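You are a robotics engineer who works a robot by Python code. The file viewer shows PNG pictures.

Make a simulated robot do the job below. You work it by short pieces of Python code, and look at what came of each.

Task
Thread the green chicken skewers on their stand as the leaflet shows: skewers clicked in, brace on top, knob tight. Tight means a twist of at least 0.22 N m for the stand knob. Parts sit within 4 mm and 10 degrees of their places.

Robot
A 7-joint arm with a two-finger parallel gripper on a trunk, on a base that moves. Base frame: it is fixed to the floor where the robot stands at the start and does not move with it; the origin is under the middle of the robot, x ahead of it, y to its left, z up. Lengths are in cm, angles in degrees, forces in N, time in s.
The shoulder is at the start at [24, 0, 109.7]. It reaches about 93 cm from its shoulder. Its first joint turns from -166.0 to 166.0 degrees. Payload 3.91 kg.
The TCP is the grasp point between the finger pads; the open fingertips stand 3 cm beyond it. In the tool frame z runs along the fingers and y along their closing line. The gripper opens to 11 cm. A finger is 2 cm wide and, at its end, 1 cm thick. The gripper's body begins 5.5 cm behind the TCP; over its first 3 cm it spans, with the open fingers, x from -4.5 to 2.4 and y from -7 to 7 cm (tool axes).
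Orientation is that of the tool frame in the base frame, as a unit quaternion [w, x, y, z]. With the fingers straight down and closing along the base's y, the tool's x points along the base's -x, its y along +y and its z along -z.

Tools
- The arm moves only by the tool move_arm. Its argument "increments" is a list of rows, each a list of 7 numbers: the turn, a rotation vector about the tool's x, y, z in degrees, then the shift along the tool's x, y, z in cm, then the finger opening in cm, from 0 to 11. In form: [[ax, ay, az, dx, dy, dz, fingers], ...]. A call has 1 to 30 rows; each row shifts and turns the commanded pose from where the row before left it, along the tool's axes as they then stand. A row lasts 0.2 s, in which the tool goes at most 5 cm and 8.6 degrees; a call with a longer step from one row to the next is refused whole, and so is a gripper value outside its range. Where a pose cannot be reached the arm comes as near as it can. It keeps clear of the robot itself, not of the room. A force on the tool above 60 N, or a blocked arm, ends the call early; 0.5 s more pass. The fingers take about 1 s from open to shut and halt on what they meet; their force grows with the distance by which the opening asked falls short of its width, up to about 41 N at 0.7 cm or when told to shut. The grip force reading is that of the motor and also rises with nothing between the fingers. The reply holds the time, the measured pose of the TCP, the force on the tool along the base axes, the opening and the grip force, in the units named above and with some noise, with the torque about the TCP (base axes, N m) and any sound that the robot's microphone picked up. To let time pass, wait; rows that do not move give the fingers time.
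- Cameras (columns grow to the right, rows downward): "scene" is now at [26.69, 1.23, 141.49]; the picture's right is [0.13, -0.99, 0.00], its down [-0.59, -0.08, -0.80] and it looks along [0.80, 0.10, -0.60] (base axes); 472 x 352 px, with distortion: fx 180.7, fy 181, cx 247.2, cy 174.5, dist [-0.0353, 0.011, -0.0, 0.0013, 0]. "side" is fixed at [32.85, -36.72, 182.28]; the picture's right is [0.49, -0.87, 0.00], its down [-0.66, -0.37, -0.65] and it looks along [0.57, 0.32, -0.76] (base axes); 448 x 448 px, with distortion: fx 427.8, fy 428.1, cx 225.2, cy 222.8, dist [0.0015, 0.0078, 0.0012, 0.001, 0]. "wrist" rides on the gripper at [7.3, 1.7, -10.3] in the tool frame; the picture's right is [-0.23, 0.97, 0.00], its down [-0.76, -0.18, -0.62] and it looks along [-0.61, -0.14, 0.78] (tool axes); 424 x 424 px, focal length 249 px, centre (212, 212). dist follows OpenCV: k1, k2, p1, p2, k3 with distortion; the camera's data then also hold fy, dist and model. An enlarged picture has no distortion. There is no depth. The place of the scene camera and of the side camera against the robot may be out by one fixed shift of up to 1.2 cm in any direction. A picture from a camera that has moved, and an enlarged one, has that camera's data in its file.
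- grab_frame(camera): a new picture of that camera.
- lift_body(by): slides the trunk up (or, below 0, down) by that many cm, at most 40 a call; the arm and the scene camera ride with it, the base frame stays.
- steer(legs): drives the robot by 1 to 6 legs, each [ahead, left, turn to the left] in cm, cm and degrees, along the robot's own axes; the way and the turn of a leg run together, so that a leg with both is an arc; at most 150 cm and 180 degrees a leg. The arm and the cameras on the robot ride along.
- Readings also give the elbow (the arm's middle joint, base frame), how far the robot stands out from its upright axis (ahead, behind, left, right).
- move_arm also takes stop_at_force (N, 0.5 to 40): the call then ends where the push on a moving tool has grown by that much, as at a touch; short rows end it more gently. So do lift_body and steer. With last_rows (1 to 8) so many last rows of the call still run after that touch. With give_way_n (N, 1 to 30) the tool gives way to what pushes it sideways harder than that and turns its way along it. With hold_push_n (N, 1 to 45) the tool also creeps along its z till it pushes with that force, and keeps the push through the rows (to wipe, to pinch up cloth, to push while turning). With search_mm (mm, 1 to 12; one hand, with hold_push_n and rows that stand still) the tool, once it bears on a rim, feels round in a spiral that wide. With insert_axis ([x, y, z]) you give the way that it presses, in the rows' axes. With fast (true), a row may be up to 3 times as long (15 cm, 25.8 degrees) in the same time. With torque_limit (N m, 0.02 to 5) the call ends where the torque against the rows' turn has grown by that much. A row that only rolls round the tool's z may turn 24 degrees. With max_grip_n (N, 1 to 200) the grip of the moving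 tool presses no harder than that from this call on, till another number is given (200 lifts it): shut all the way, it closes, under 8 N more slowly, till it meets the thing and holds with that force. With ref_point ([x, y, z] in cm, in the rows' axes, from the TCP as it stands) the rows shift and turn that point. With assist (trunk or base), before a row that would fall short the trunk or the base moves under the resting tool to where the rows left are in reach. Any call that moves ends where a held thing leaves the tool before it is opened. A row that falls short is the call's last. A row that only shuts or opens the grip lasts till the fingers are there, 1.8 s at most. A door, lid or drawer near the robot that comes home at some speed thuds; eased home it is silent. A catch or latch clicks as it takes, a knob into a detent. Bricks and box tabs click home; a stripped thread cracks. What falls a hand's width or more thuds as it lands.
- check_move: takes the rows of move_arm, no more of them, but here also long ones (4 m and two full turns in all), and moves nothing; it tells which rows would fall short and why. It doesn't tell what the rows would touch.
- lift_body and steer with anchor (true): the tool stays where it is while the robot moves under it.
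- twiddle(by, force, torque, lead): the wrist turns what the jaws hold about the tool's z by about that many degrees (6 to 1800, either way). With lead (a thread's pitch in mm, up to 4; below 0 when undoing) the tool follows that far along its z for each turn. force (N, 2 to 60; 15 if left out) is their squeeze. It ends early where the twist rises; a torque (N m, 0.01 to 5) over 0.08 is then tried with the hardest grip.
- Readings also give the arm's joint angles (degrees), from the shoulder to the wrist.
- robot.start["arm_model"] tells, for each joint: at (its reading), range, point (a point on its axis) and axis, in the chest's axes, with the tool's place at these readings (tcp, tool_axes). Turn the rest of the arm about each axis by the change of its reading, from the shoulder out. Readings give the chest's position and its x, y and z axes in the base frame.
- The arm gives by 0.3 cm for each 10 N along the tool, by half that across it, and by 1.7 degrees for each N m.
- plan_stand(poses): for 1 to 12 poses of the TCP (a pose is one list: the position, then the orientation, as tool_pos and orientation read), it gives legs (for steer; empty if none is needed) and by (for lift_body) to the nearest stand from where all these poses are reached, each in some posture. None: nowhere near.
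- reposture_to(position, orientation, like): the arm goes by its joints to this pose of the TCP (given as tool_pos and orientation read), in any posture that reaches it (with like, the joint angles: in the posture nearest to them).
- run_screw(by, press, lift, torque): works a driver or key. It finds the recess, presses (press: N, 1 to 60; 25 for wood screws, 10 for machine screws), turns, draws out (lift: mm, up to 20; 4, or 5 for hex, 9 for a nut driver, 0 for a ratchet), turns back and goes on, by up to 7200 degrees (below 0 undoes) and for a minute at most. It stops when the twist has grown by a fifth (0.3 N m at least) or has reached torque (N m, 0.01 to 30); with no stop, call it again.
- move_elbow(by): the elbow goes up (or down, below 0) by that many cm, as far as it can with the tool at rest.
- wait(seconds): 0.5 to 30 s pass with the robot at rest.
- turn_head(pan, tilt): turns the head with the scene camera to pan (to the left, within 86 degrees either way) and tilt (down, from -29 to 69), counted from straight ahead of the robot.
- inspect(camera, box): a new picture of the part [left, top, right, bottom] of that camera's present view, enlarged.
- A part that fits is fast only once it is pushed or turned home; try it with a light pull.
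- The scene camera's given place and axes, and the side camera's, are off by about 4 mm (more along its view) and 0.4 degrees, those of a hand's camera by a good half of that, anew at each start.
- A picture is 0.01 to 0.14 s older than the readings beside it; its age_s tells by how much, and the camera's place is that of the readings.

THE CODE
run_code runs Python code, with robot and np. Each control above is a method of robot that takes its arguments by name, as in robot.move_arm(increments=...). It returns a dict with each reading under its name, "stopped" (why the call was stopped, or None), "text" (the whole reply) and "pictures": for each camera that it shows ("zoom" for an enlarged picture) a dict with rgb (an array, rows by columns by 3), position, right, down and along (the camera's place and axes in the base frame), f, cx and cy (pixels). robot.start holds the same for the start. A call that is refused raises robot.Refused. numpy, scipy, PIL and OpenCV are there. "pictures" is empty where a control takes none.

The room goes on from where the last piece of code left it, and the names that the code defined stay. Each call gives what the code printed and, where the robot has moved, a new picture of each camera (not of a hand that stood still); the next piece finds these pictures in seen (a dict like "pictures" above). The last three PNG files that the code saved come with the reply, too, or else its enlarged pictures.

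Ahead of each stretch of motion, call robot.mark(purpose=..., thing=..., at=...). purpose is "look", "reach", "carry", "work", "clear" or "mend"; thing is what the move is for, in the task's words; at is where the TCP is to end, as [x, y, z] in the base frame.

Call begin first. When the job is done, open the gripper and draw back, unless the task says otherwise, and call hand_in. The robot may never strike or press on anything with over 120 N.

Request:
begin()

```text
The code runs in /workdir/runs/start0.
time: 0.0
tool_pos: [42.93, 23.97, 106.46]
orientation: [0.0, 0.0, 1.0, 0.0]
force: [-0.2, 0.0, -0.6]
wrist_torque: [-0.02, 0.02, 0.0]
grip_width: 11.02
finger_force: 0.0
joint angles: [-113.4, 88.2, 56.4, 133.1, -113.0, -115.2, -24.3]
elbow: [12.35, 34.06, 110.48]
trunk travel left (down, up): [-61.2, 7.1]
robot x, y, heading: [-0.07, -0.38, 0.0]
stands out: [47.8, 34.0, 41.1, 34.0]
chest position: [13.98, -0.04, 109.67]
chest axes: [[1.0, 0.0, 0.0], [0.0, 1.0, 0.0], [0.0, 0.0, 1.0]]
head pan, tilt: [7.2, 36.7]
at 0 s; pictures: scene, wrist, side
```

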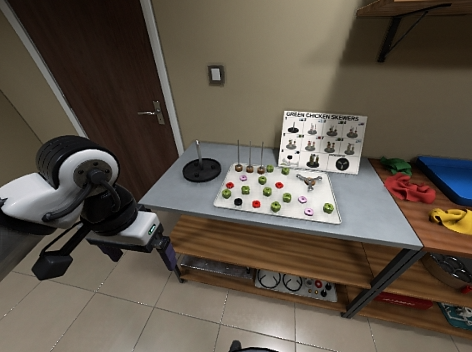

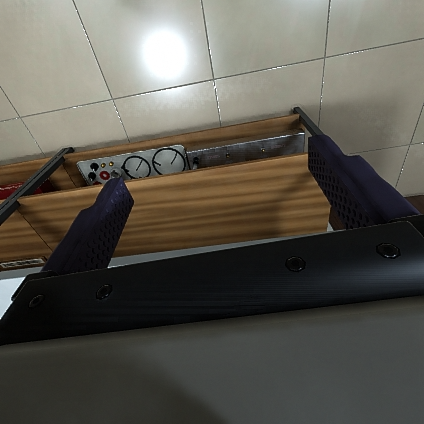

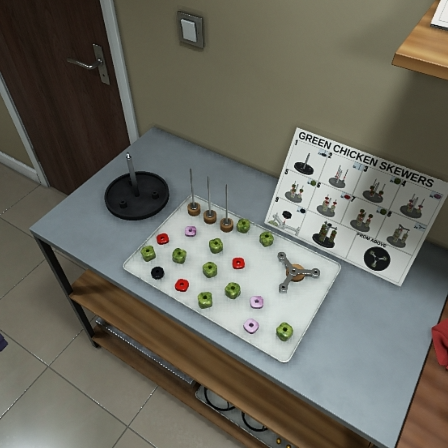

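```python
from PIL import Image
import json
print({k:v for k,v in robot.start.items() if k not in('pictures','text')})
def save(p,name):
    Image.fromarray(p['rgb']).save(name)
def ins(cam,box,name):
    r=robot.inspect(camera=cam,box=box)
    p=r['pictures']['zoom']
    save(p,name)
    return p
for k,p in robot.start['pictures'].items():
    print(k,{a:b for a,b in p.items() if a!='rgb'},p['rgb'].shape)
z1=ins('side',[260,120,448,308],'z1.png')
z2=ins('scene',[272,100,372,180],'z2.png')
z3=ins('side',[100,140,350,370],'z3.png')
print({a:b for a,b in z1.items() if a!='rgb'},z1['rgb'].shape)
```

```text
{'stopped': None, 'time': 0.0, 'tool_pos': [42.93, 23.97, 106.46], 'orientation': [0.0, 0.0, 1.0, 0.0], 'force': [-0.2, 0.0, -0.6], 'wrist_torque': [-0.02, 0.02, 0.0], 'grip_width': 11.02, 'finger_force': 0.0, 'joint angles': [-113.4, 88.2, 56.4, 133.1, -113.0, -115.2, -24.3], 'elbow': [12.35, 34.06, 110.48], 'trunk travel left (down, up)': [-61.2, 7.1], 'robot x, y, heading': [-0.07, -0.38, 0.0], 'stands out': [47.8, 34.0, 41.1, 34.0], 'chest position': [13.98, -0.04, 109.67], 'chest axes': [[1.0, 0.0, 0.0], [0.0, 1.0, 0.0], [0.0, 0.0, 1.0]], 'head pan, tilt': [7.2, 36.7], 'arm_model': {'at': [-113.4, 88.18, 56.45, 133.06, -113.02, -115.16, -24.32], 'range': [[-164.0, 164.0], [-66.0, 124.0], [-147.0, 147.0], [2.0, 147.0], [-164.0, 164.0], [-115.0, 115.0], [-172.0, 172.0]], 'point': [[10.0, 0.0, 10.0], [10.0, 0.0, 0.0], [5.71, 9.91, -0.34], [-1.62, 34.25, 0.81], [8.69, 33.15, 6.95], [28.88, 24.03, 17.36], [28.88, 24.03, 10.36]], 'axis': [[0.0, 0.0, -1.0], [0.9177, 0.3972, 0.0], [-0.397, 0.9173, -0.0317], [0.5177, 0.1952, -0.833], [0.8248, -0.3727, 0.4253], [-0.4118, -0.9113, 0.0], [0.0, 0.0, -1.0]], 'slides': [False, False, False, False, False, False, False], 'tcp': [28.88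, 24.03, -3.14], 'tool_axes': [[-1.0, 0.0, 0.0], [0.0, 1.0, 0.0], [0.0, 0.0, -1.0]]}}
scene {'position': array([ 26.69,   1.23, 141.49]), 'right': array([ 0.1261, -0.992 ,  0.    ]), 'down': array([-0.5931, -0.0754, -0.8016]), 'along': array([ 0.7952,  0.1011, -0.5979]), 'f': 180.7, 'cx': 247.2, 'cy': 174.5, 'fy': 181.0, 'dist': array([-0.0353,  0.011 , -0.    ,  0.0013,  0.    ]), 'model': 'radial', 'age_s': 0.039} (352, 472, 3)
wrist {'position': array([ 35.72,  25.61, 116.82]), 'right': array([ 2.279e-01,  9.737e-01, -6.000e-04]), 'down': array([ 0.7622, -0.1779,  0.6224]), 'along': array([ 0.6059, -0.1422, -0.7826]), 'f': 248.9, 'cx': 212.0, 'cy': 212.0, 'age_s': 0.043} (424, 424, 3)
side {'position': array([ 32.85, -36.72, 182.28]), 'right': array([ 0.4916, -0.8708,  0.    ]), 'down': array([-0.6585, -0.3718, -0.6544]), 'along': array([ 0.5698,  0.3217, -0.7562]), 'f': 427.8, 'cx': 225.2, 'cy': 222.8, 'fy': 428.1, 'dist': array([0.0015, 0.0078, 0.0012, 0.001 , 0.    ]), 'model': 'radial', 'age_s': 0.053} (448, 448, 3)
{'position': array([ 32.85, -36.72, 182.28]), 'right': array([ 0.4916, -0.8708,  0.    ]), 'down': array([-0.6585, -0.3718, -0.6544]), 'along': array([ 0.5698,  0.3217, -0.7562]), 'f': 1020.3, 'cx': -82.5, 'cy': 245.0, 'age_s': 0.053} (448, 448, 3)
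at 0 s; pictures: z1.png, z2.png, z3.png
```

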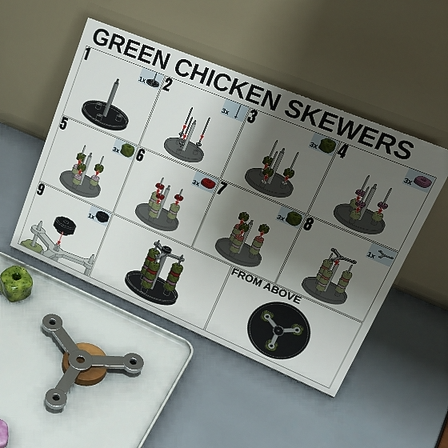

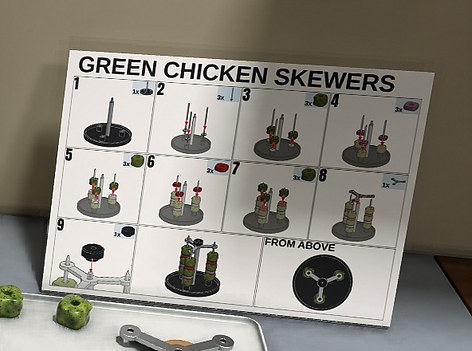

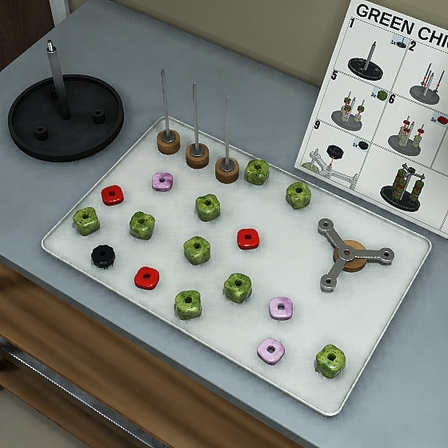

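```python
def big(cam,box,name,scale=2):
    r=robot.inspect(camera=cam,box=box)
    p=r['pictures']['zoom']
    im=Image.fromarray(p['rgb'])
    im=im.resize((im.width*scale,im.height*scale),Image.BICUBIC)
    im.save(name)
    return p
a=big('side',[280,135,370,225],'z1.png')
a=big('side',[350,160,448,258],'z2.png')
a=big('side',[262,195,342,275],'z3.png')
```

```text
at 0 s; pictures: z1.png, z2.png, z3.png
```

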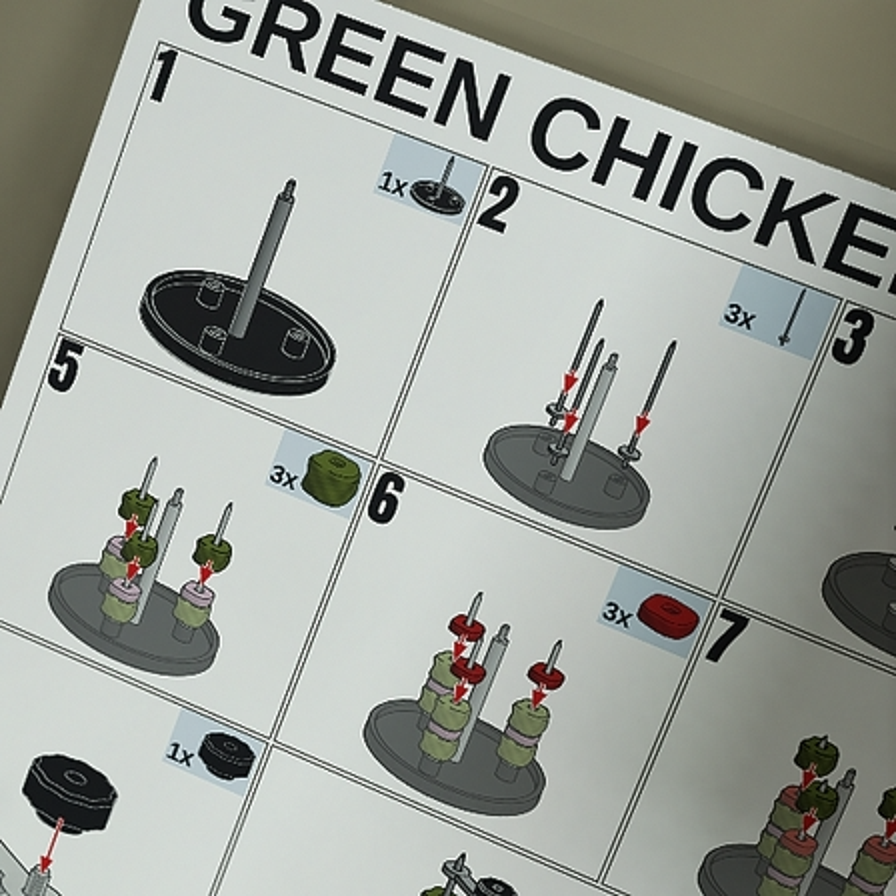

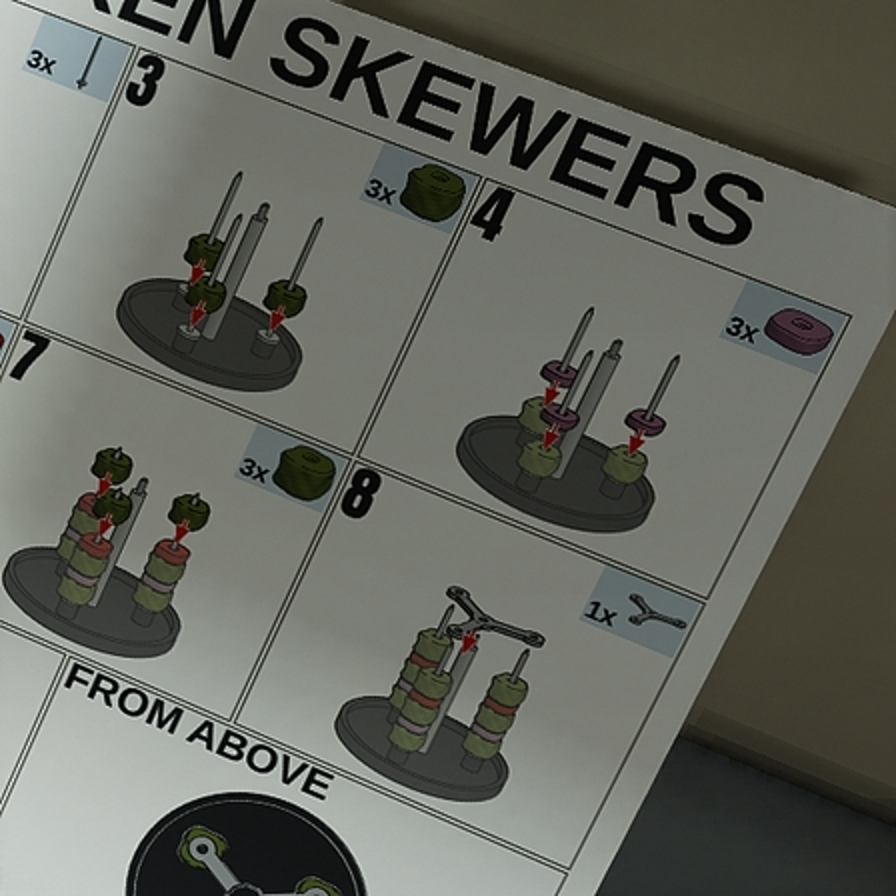

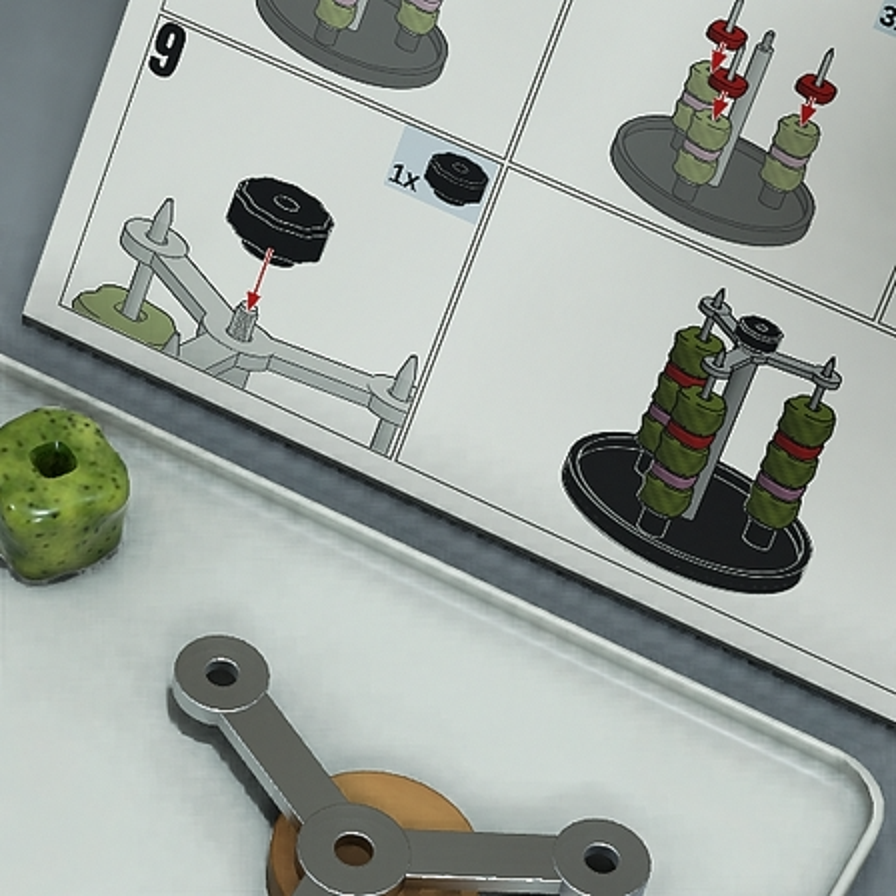

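```python
zs_stand=big('side',[98,145,178,225],'z1.png')
zs_sk=big('side',[175,160,255,240],'z2.png')
zs_br=big('side',[260,235,335,310],'z3.png')
```

```text
at 0 s; pictures: z1.png, z2.png, z3.png
```

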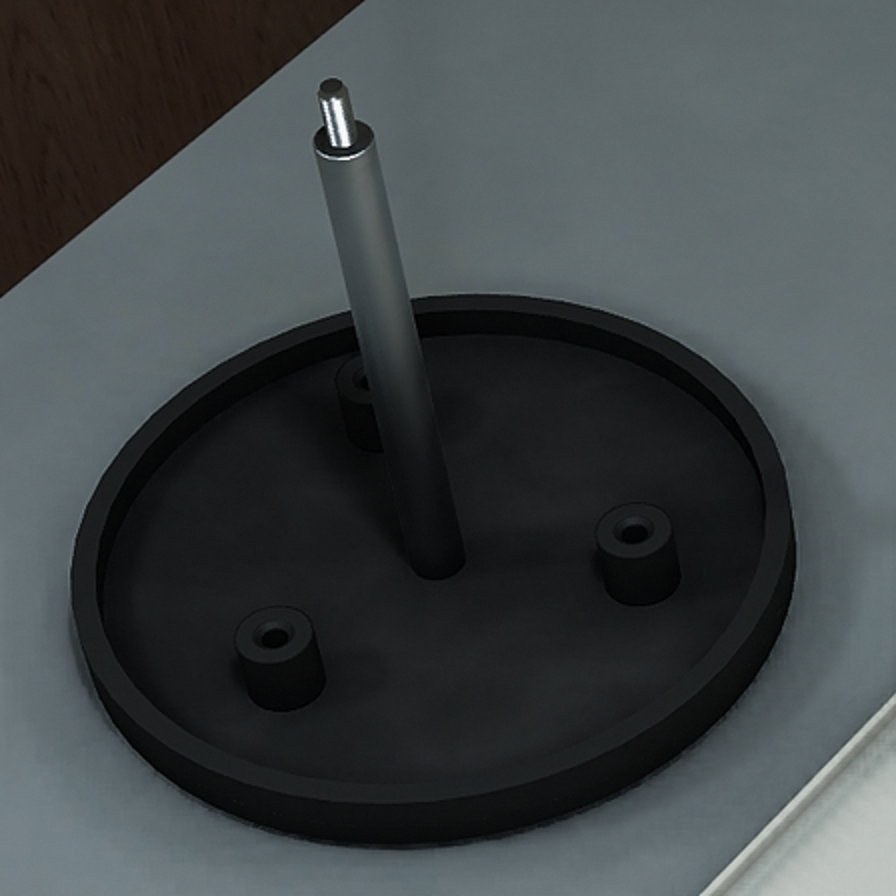

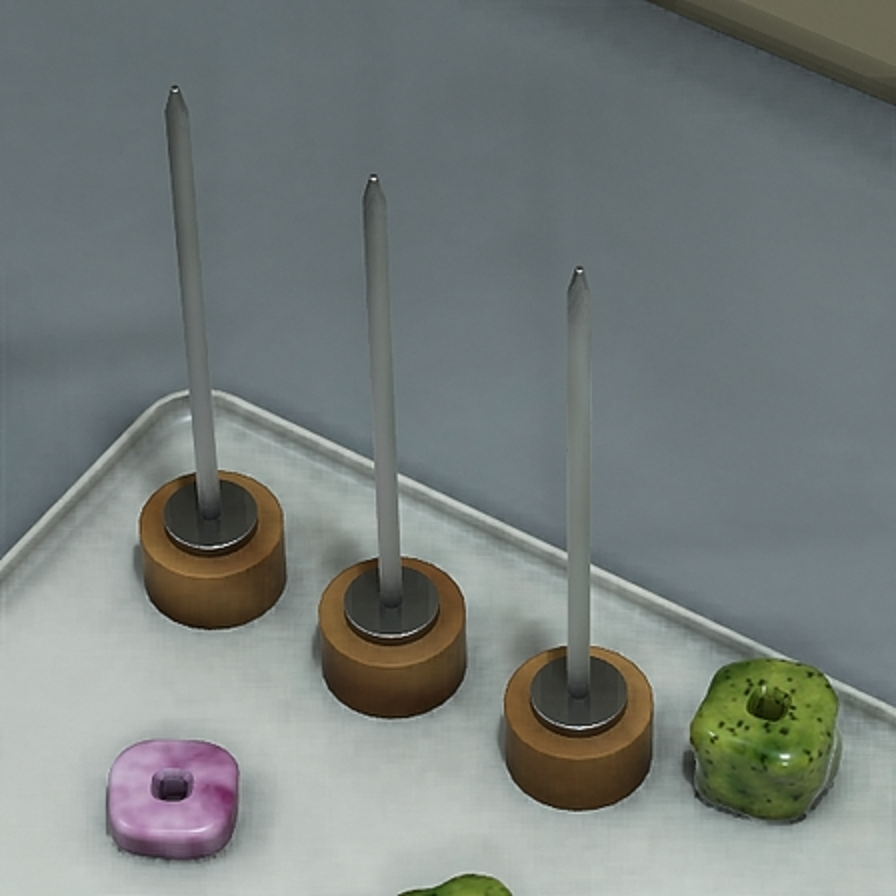

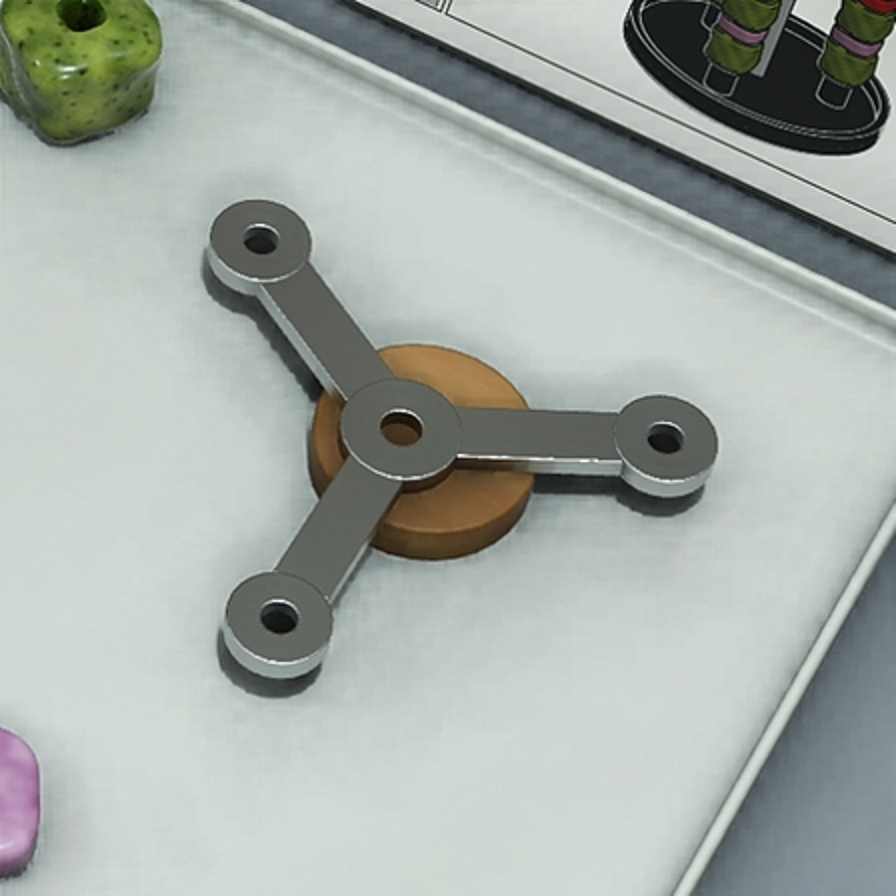

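```python
zc_stand=big('scene',[168,132,248,192],'z1.png')
zc_sk=big('scene',[220,132,300,192],'z2.png')
zc_br=big('scene',[270,160,350,220],'z3.png')
for z in (zc_stand,zc_sk,zc_br,zs_stand,zs_sk,zs_br):
    print({a:b for a,b in z.items() if a!='rgb'},z['rgb'].shape)
```

```text
{'position': array([ 26.69,   1.23, 141.49]), 'right': array([ 0.1261, -0.992 ,  0.    ]), 'down': array([-0.5931, -0.0754, -0.8016]), 'along': array([ 0.7952,  0.1011, -0.5979]), 'f': 1048.7, 'cx': 465.8, 'cy': 248.3, 'age_s': 0.039} (351, 472, 3)
{'position': array([ 26.69,   1.23, 141.49]), 'right': array([ 0.1261, -0.992 ,  0.    ]), 'down': array([-0.5931, -0.0754, -0.8016]), 'along': array([ 0.7952,  0.1011, -0.5979]), 'f': 1053.2, 'cx': 161.0, 'cy': 248.4, 'age_s': 0.039} (351, 472, 3)
{'position': array([ 26.69,   1.23, 141.49]), 'right': array([ 0.1261, -0.992 ,  0.    ]), 'down': array([-0.5931, -0.0754, -0.8016]), 'along': array([ 0.7952,  0.1011, -0.5979]), 'f': 1047.2, 'cx': -131.2, 'cy': 84.6, 'age_s': 0.039} (351, 472, 3)
{'position': array([ 32.85, -36.72, 182.28]), 'right': array([ 0.4916, -0.8708,  0.    ]), 'down': array([-0.6585, -0.3718, -0.6544]), 'along': array([ 0.5698,  0.3217, -0.7562]), 'f': 2389.8, 'cx': 711.4, 'cy': 435.3, 'age_s': 0.053} (448, 448, 3)
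{'position': array([ 32.85, -36.72, 182.28]), 'right': array([ 0.4916, -0.8708,  0.    ]), 'down': array([-0.6585, -0.3718, -0.6544]), 'along': array([ 0.5698,  0.3217, -0.7562]), 'f': 2394.6, 'cx': 281.2, 'cy': 351.7, 'age_s': 0.053} (448, 448, 3)
{'position': array([ 32.85, -36.72, 182.28]), 'right': array([ 0.4916, -0.8708,  0.    ]), 'down': array([-0.6585, -0.3718, -0.6544]), 'along': array([ 0.5698,  0.3217, -0.7562]), 'f': 2557.5, 'cx': -207.6, 'cy': -72.7, 'age_s': 0.053} (448, 448, 3)
at 0 s; pictures: z1.png, z2.png, z3.png
```

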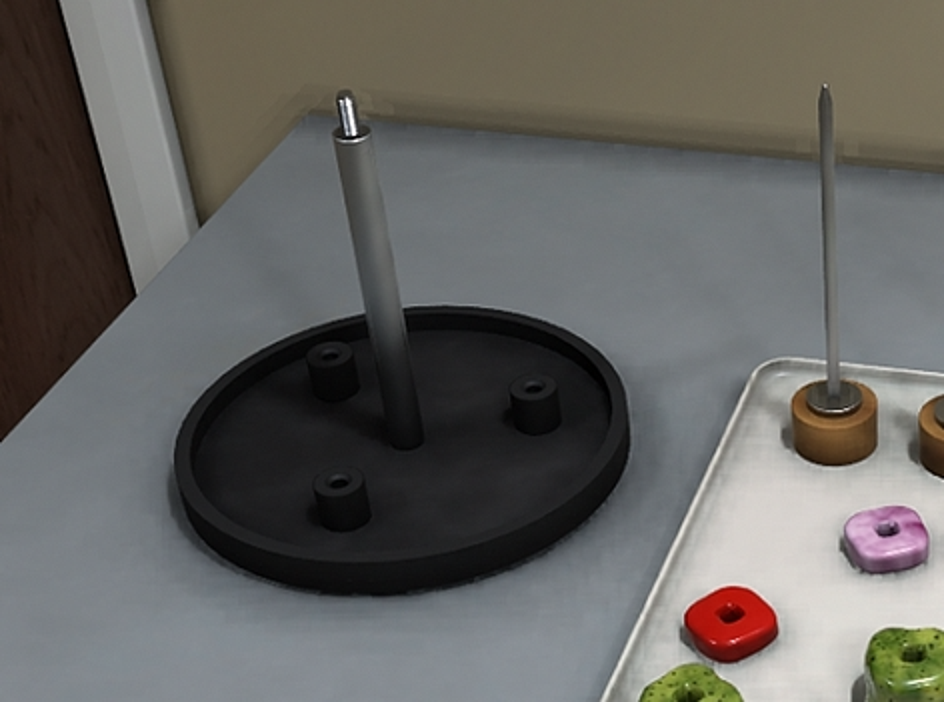

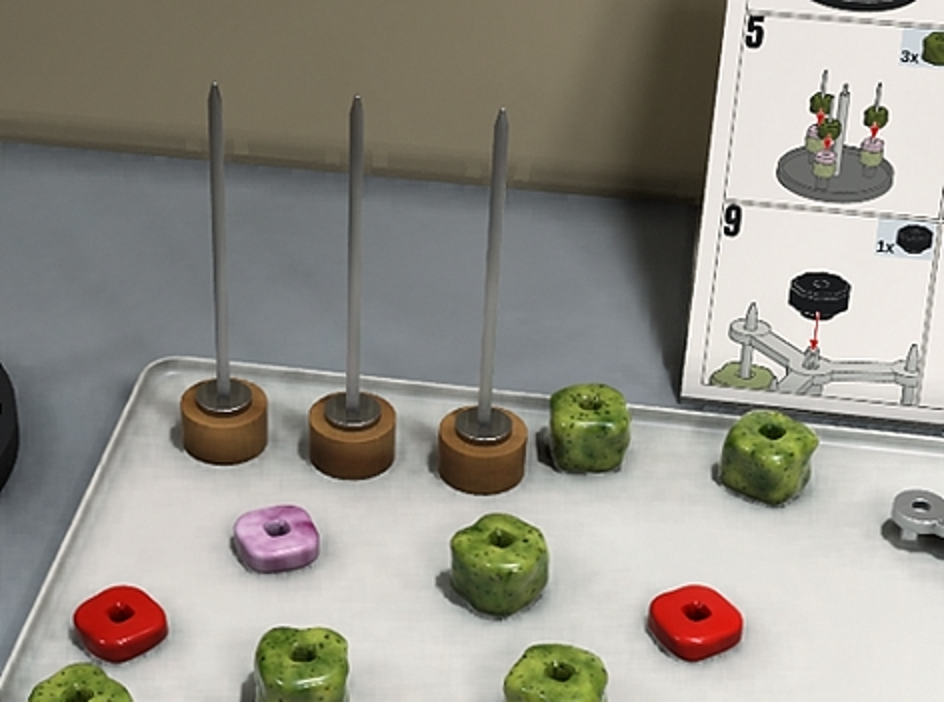

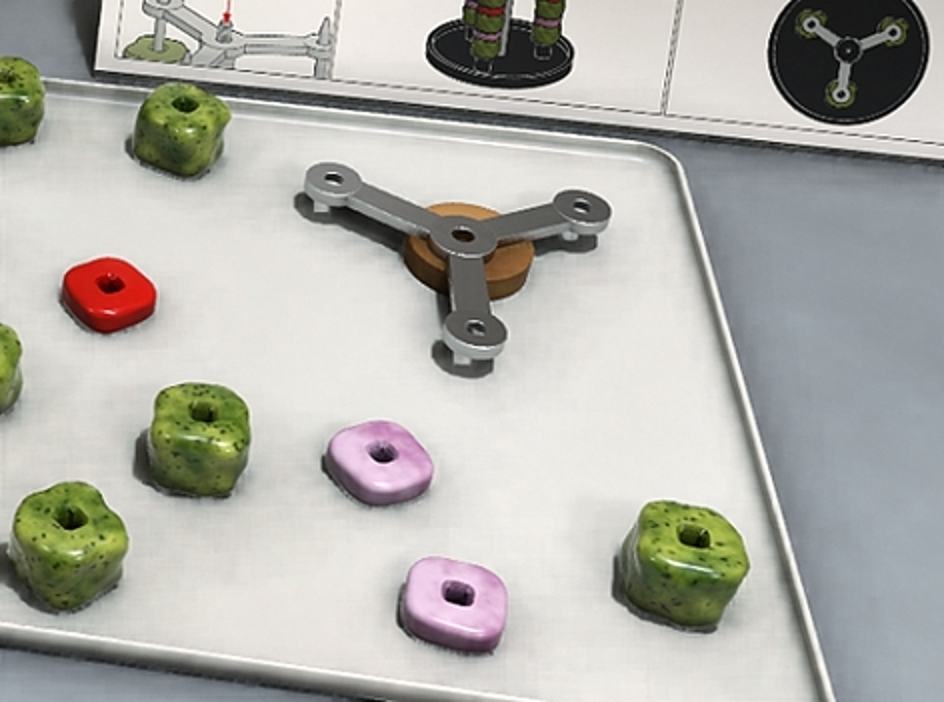

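```python
def ray(p,u,v,s=1):
    # u,v in picture scaled by s (pixel-centre convention)
    if s!=1:
        u=(u+0.5)/s-0.5; v=(v+0.5)/s-0.5
    x=(u-p['cx'])/p['f']; y=(v-p['cy'])/p.get('fy',p['f'])
    if 'dist' in p:
        import cv2
        K=np.array([[p['f'],0,p['cx']],[0,p.get('fy',p['f']),p['cy']],[0,0,1]])
        x,y=cv2.undistortPoints(np.array([[[u,v]]],float),K,np.array(p['dist'],float))[0,0]
    d=np.array(p['along'])+x*np.array(p['right'])+y*np.array(p['down'])
    return np.array(p['position'],float),d/np.linalg.norm(d)
def tri(rays):
    A=np.zeros((3,3));b=np.zeros(3)
    for o,d in rays:
        M=np.eye(3)-np.outer(d,d);A+=M;b+=M@o
    X=np.linalg.solve(A,b)
    res=[np.linalg.norm((np.eye(3)-np.outer(d,d))@(X-o)) for o,d in rays]
    return X,res
def onz(r,z):
    o,d=r; return o+d*(z-o[2])/d[2]
def proj(p,X,s=1):
    d=np.array(X,float)-np.array(p['position'])
    z=d@np.array(p['along'])
    u=p['cx']+p['f']*(d@np.array(p['right']))/z; v=p['cy']+p.get('fy',p['f'])*(d@np.array(p['down']))/z
    return np.array([(u+0.5)*s-0.5,(v+0.5)*s-0.5])
np.set_printoptions(precision=2,suppress=True)
pts={
'post_top':((zs_stand,332,86),(zc_stand,345,94)),
'post_sh':((zs_stand,344,140),(zc_stand,351,134)),
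'sockA':((zs_stand,274,634),(zc_stand,339,483)),
'sockB':((zs_stand,633,530),(zc_stand,533,387)),
'sockC':((zs_stand,371,379),(zc_stand,330,355)),
'tip1':((zs_sk,175,88),(zc_sk,214,83)),
'tip2':((zs_sk,373,177),(zc_sk,357,96)),
'tip3':((zs_sk,579,269),(zc_sk,502,109)),
'col1':((zs_sk,210,513),(zc_sk,223,394)),
'col2':((zs_sk,391,600),(zc_sk,352,409)),
'col3':((zs_sk,578,692),(zc_sk,483,423)),
'brC':((zs_br,401,427),(zc_br,463,235)),
'br1':((zs_br,261,239),(zc_br,334,178)),
'br2':((zs_br,665,437),(zc_br,582,206)),
'br3':((zs_br,279,616),(zc_br,475,328)),
'onion1':((zs_sk,172,785),(zc_sk,277,525)),
'ch1':((zs_sk,768,703),(zc_sk,592,401)),
}
P0={}
for k,v in pts.items():
    X,res=tri([ray(p,u,w,2) for p,u,w in v]);P0[k]=X
    print(k,X,np.round(res,2))
zs_f1=big('side',[130,215,230,315],'z1.png')
zs_f2=big('side',[195,250,305,360],'z2.png')
zc_f1=big('scene',[212,165,292,225],'z3.png')
```

```text
post_top [102.37  35.02 102.81] [0.36 0.36]
post_sh [102.45  35.11 100.92] [0.38 0.38]
sockA [96.94 36.19 86.74] [0.3 0.3]
sockB [104.89  29.67  87.09] [0.29 0.29]
sockC [106.1   39.84  87.23] [0.34 0.34]
tip1 [105.7   15.61 102.86] [0.28 0.28]
tip2 [105.33   9.64 102.86] [0.23 0.23]
tip3 [105.01   3.69 102.82] [0.2 0.2]
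col1 [105.98  15.75  87.16] [0.25 0.25]
col2 [105.66   9.78  87.1 ] [0.19 0.19]
col3 [105.24   3.78  87.15] [0.18 0.18]
brC [ 99.26 -20.4   86.4 ] [0.01 0.01]
br1 [102.55 -15.41  86.43] [0.04 0.04]
br2 [101.85 -25.72  86.49] [0.03 0.03]
br3 [ 93.43 -20.05  86.21] [0.03 0.03]
onion1 [98.26 12.15 85.77] [0.25 0.25]
ch1 [106.91  -1.    87.68] [0.13 0.13]
at 0 s; pictures: z1.png, z2.png, z3.png
```

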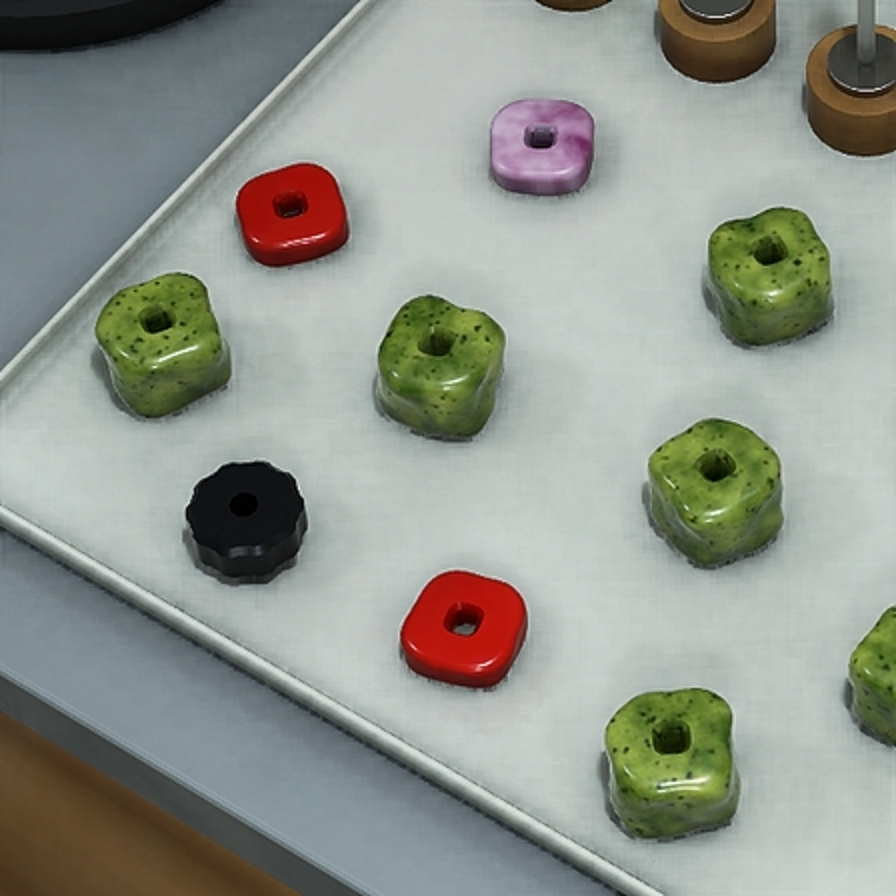

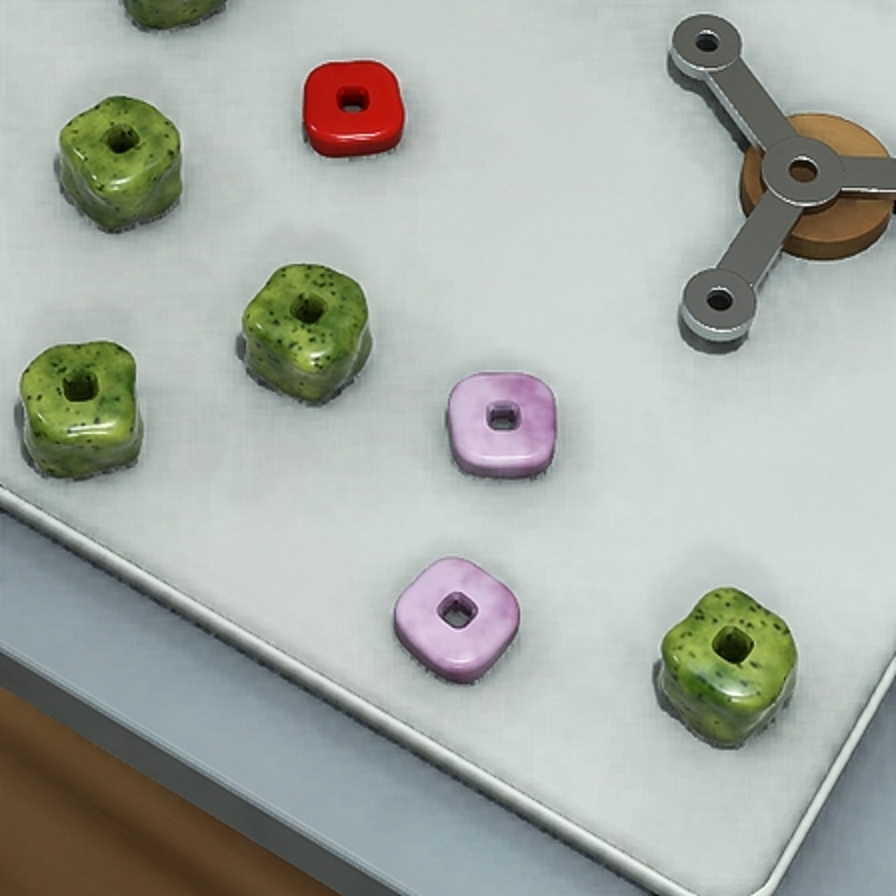

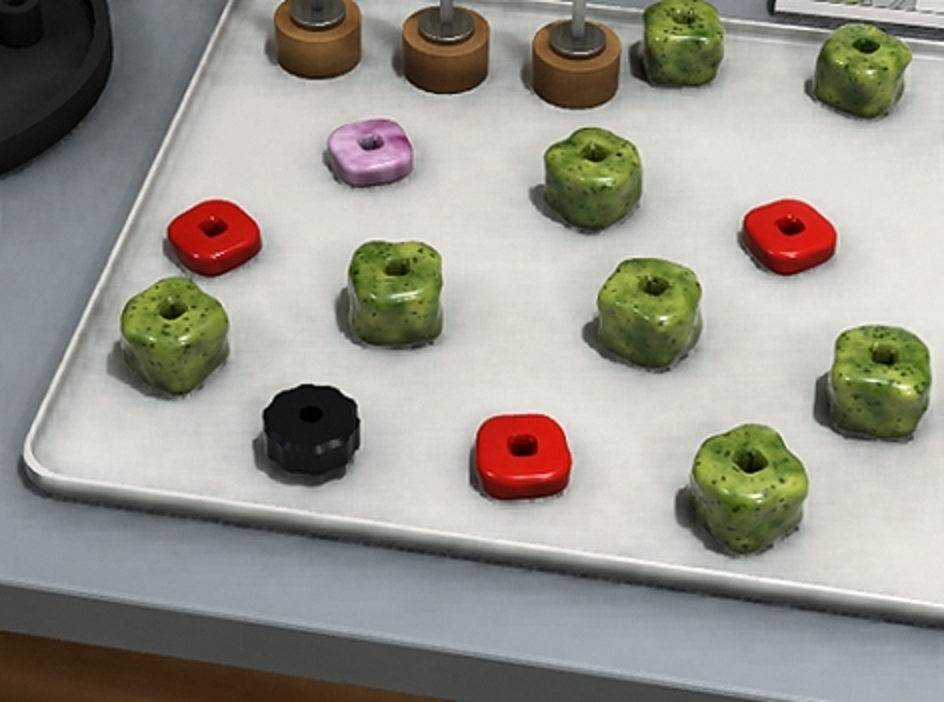

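```python
a=big('scene',[10,150,200,292],'z1.png')
a=big('side',[345,228,405,288],'z2.png')
a=big('side',[298,205,352,259],'z3.png')
```

```text
at 0 s; pictures: z1.png, z2.png, z3.png
```

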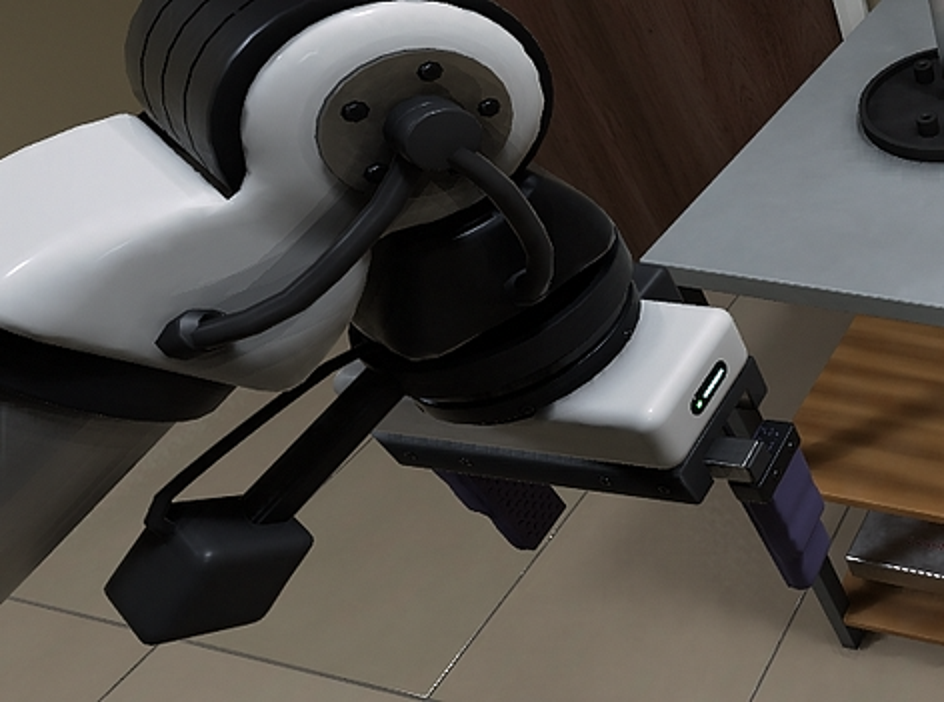

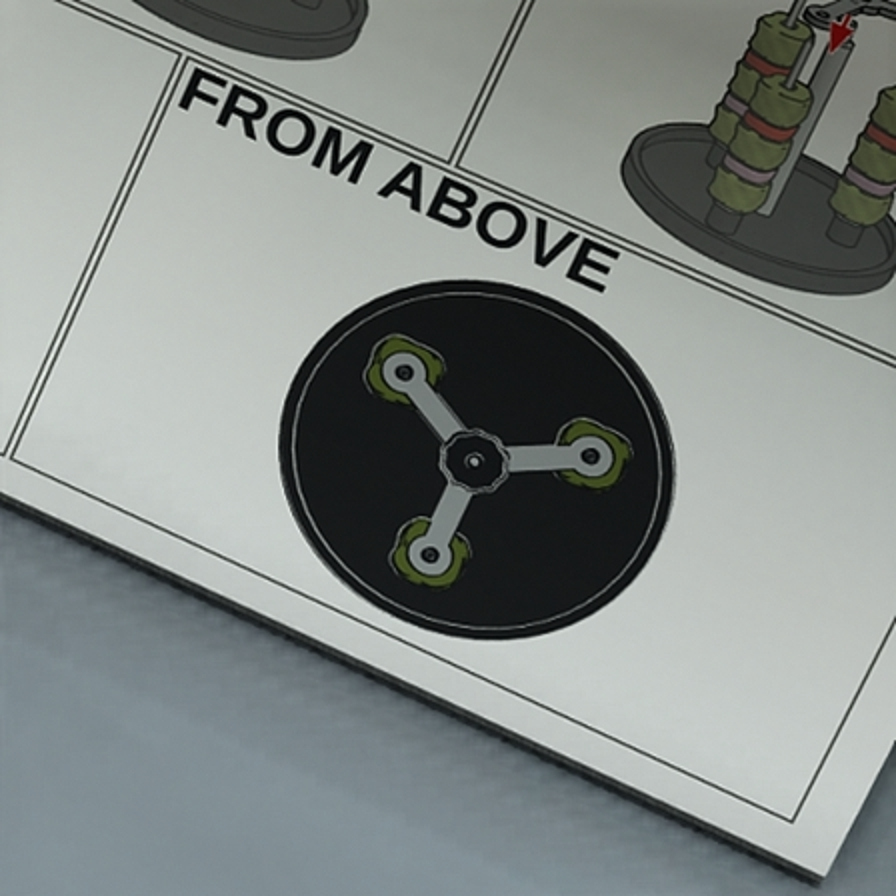

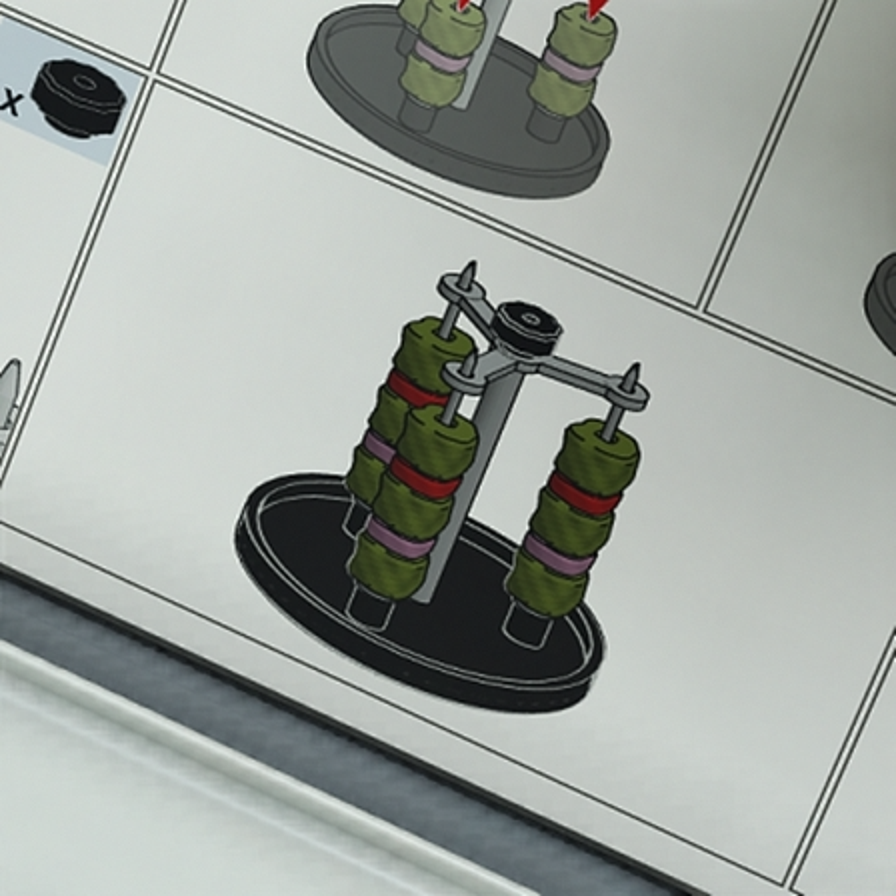

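```python
zc_f2=big('scene',[255,160,335,220],'z3.png')
pts2={
'red1':((zs_f1,289,204),(zc_f1,212,227)),
'chA':((zs_f1,157,319),(zc_f1,173,308)),
'chB':((zs_f1,437,341),(zc_f1,397,266)),
'chC':((zs_f1,769,249),(zc_f1,594,152)),
'chD':((zs_f1,716,464),(zc_f1,655,285)),
'chE':((zs_f1,671,737),(zc_f1,750,459)),
'knob':((zs_f1,243,503),(zc_f1,311,413)),
'red2':((zs_f1,464,619),(zc_f1,522,444)),
'red3':((zs_f2,353,98),(zc_f1,790,224)),
'chF':((zs_f2,308,308),(zc_f1,884,354)),
'onion2':((zs_f2,502,417),(zc_br,382,452)),
'onion3':((zs_f2,457,609),(zc_br,458,593)),
'chG':((zs_f2,733,645),(zc_br,694,536)),
'ch2':((zs_br,81,12),(zc_br,184,103)),
}
for k,v in pts2.items():
    X,res=tri([ray(p,u,w,2) for p,u,w in v]);P0[k]=X
    print(k,X,np.round(res,2))
S=robot.start['pictures']
print('table FL',tri([ray(S['side'],30,231),ray(S['scene'],138,202)]))
print('table BL',tri([ray(S['side'],155,127),ray(S['scene'],194,141)]))
print('table FR',onz(ray(S['scene'],422,246),83.8))
print('leaflet', tri([ray(S['side'],297,127),ray(S['scene'],284,111)]),tri([ray(S['side'],264,222),ray(S['scene'],277,166)]),tri([ray(S['side'],400,286),ray(S['scene'],358,174)]))
from scipy.spatial.transform import Rotation as Rot
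def Rdown(yaw):
    # yaw 0: tool x -> -X, y -> +Y ; yaw about world z (deg)
    return Rot.from_euler('z',yaw,degrees=True).as_matrix()@np.diag([-1.,1,-1])
def quat(R):
    q=Rot.from_matrix(R).as_quat(); return [float(q[3]),float(q[0]),float(q[1]),float(q[2])]
def Rq(q): return Rot.from_quat([q[1],q[2],q[3],q[0]]).as_matrix()
poses=[[106,40,108]+quat(Rdown(0)),[97,36,108]+quat(Rdown(0)),[105,30,100]+quat(Rdown(0)),[85,-24,88]+quat(Rdown(0)),[99,-20,88]+quat(Rdown(0)),[83,8,88]+quat(Rdown(0)),[85,16,88]+quat(Rdown(0)),[106,-8,88]+quat(Rdown(0))]
print(robot.plan_stand(poses=poses))
```

```text
red1 [92.07 17.92 85.35] [0.23 0.23]
chA [85.28 17.95 86.92] [0.22 0.22]
chB [88.81  9.79 86.97] [0.16 0.16]
chC [96.85  2.54 87.18] [0.14 0.14]
chD [88.96 -0.25 87.06] [0.06 0.06]
chE [80.27 -3.93 86.87] [0.06 0.06]
knob [81.4  12.01 85.94] [0.15 0.15]
red2 [81.61  4.21 85.13] [0.12 0.12]
red3 [95.1  -5.71 85.61] [0.09 0.09]
chF [86.17 -8.87 87.06] [0.03 0.03]
onion2 [ 86.49 -15.74  85.51] [0.01 0.01]
onion3 [ 79.85 -17.57  85.38] [0.08 0.08]
chG [ 81.96 -25.6   87.14] [0.1 0.1]
ch2 [105.93  -9.01  87.44] [0.13 0.13]
table FL (array([75.06, 54.39, 85.28]), [np.float64(0.8881337629474174), np.float64(0.8881337629474102)])
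table BL (array([134.78,  51.58,  85.14]), [np.float64(0.7197568169035456), np.float64(0.7197568169035283)])
table FR [ 69.23 -55.73  83.8 ]
leaflet (array([126.87,  -6.19, 110.72]), [np.float64(0.15027019536473935), np.float64(0.15027019536474207)]) (array([113.11,  -4.91,  84.  ]), [np.float64(0.13499415883647967), np.float64(0.13499415883648178)]) (array([108.98, -46.81,  85.65]), [np.float64(0.19493984568863296), np.float64(0.19493984568862893)])
{'stopped': None, 'text': 'legs: [[30.0, 15.0, 0.0]]\nby: 0.0', 'legs': [[30.0, 15.0, 0.0]], 'by': 0.0, 'pictures': {}}
at 0 s; pictures: scene, wrist, side, z3.png
```

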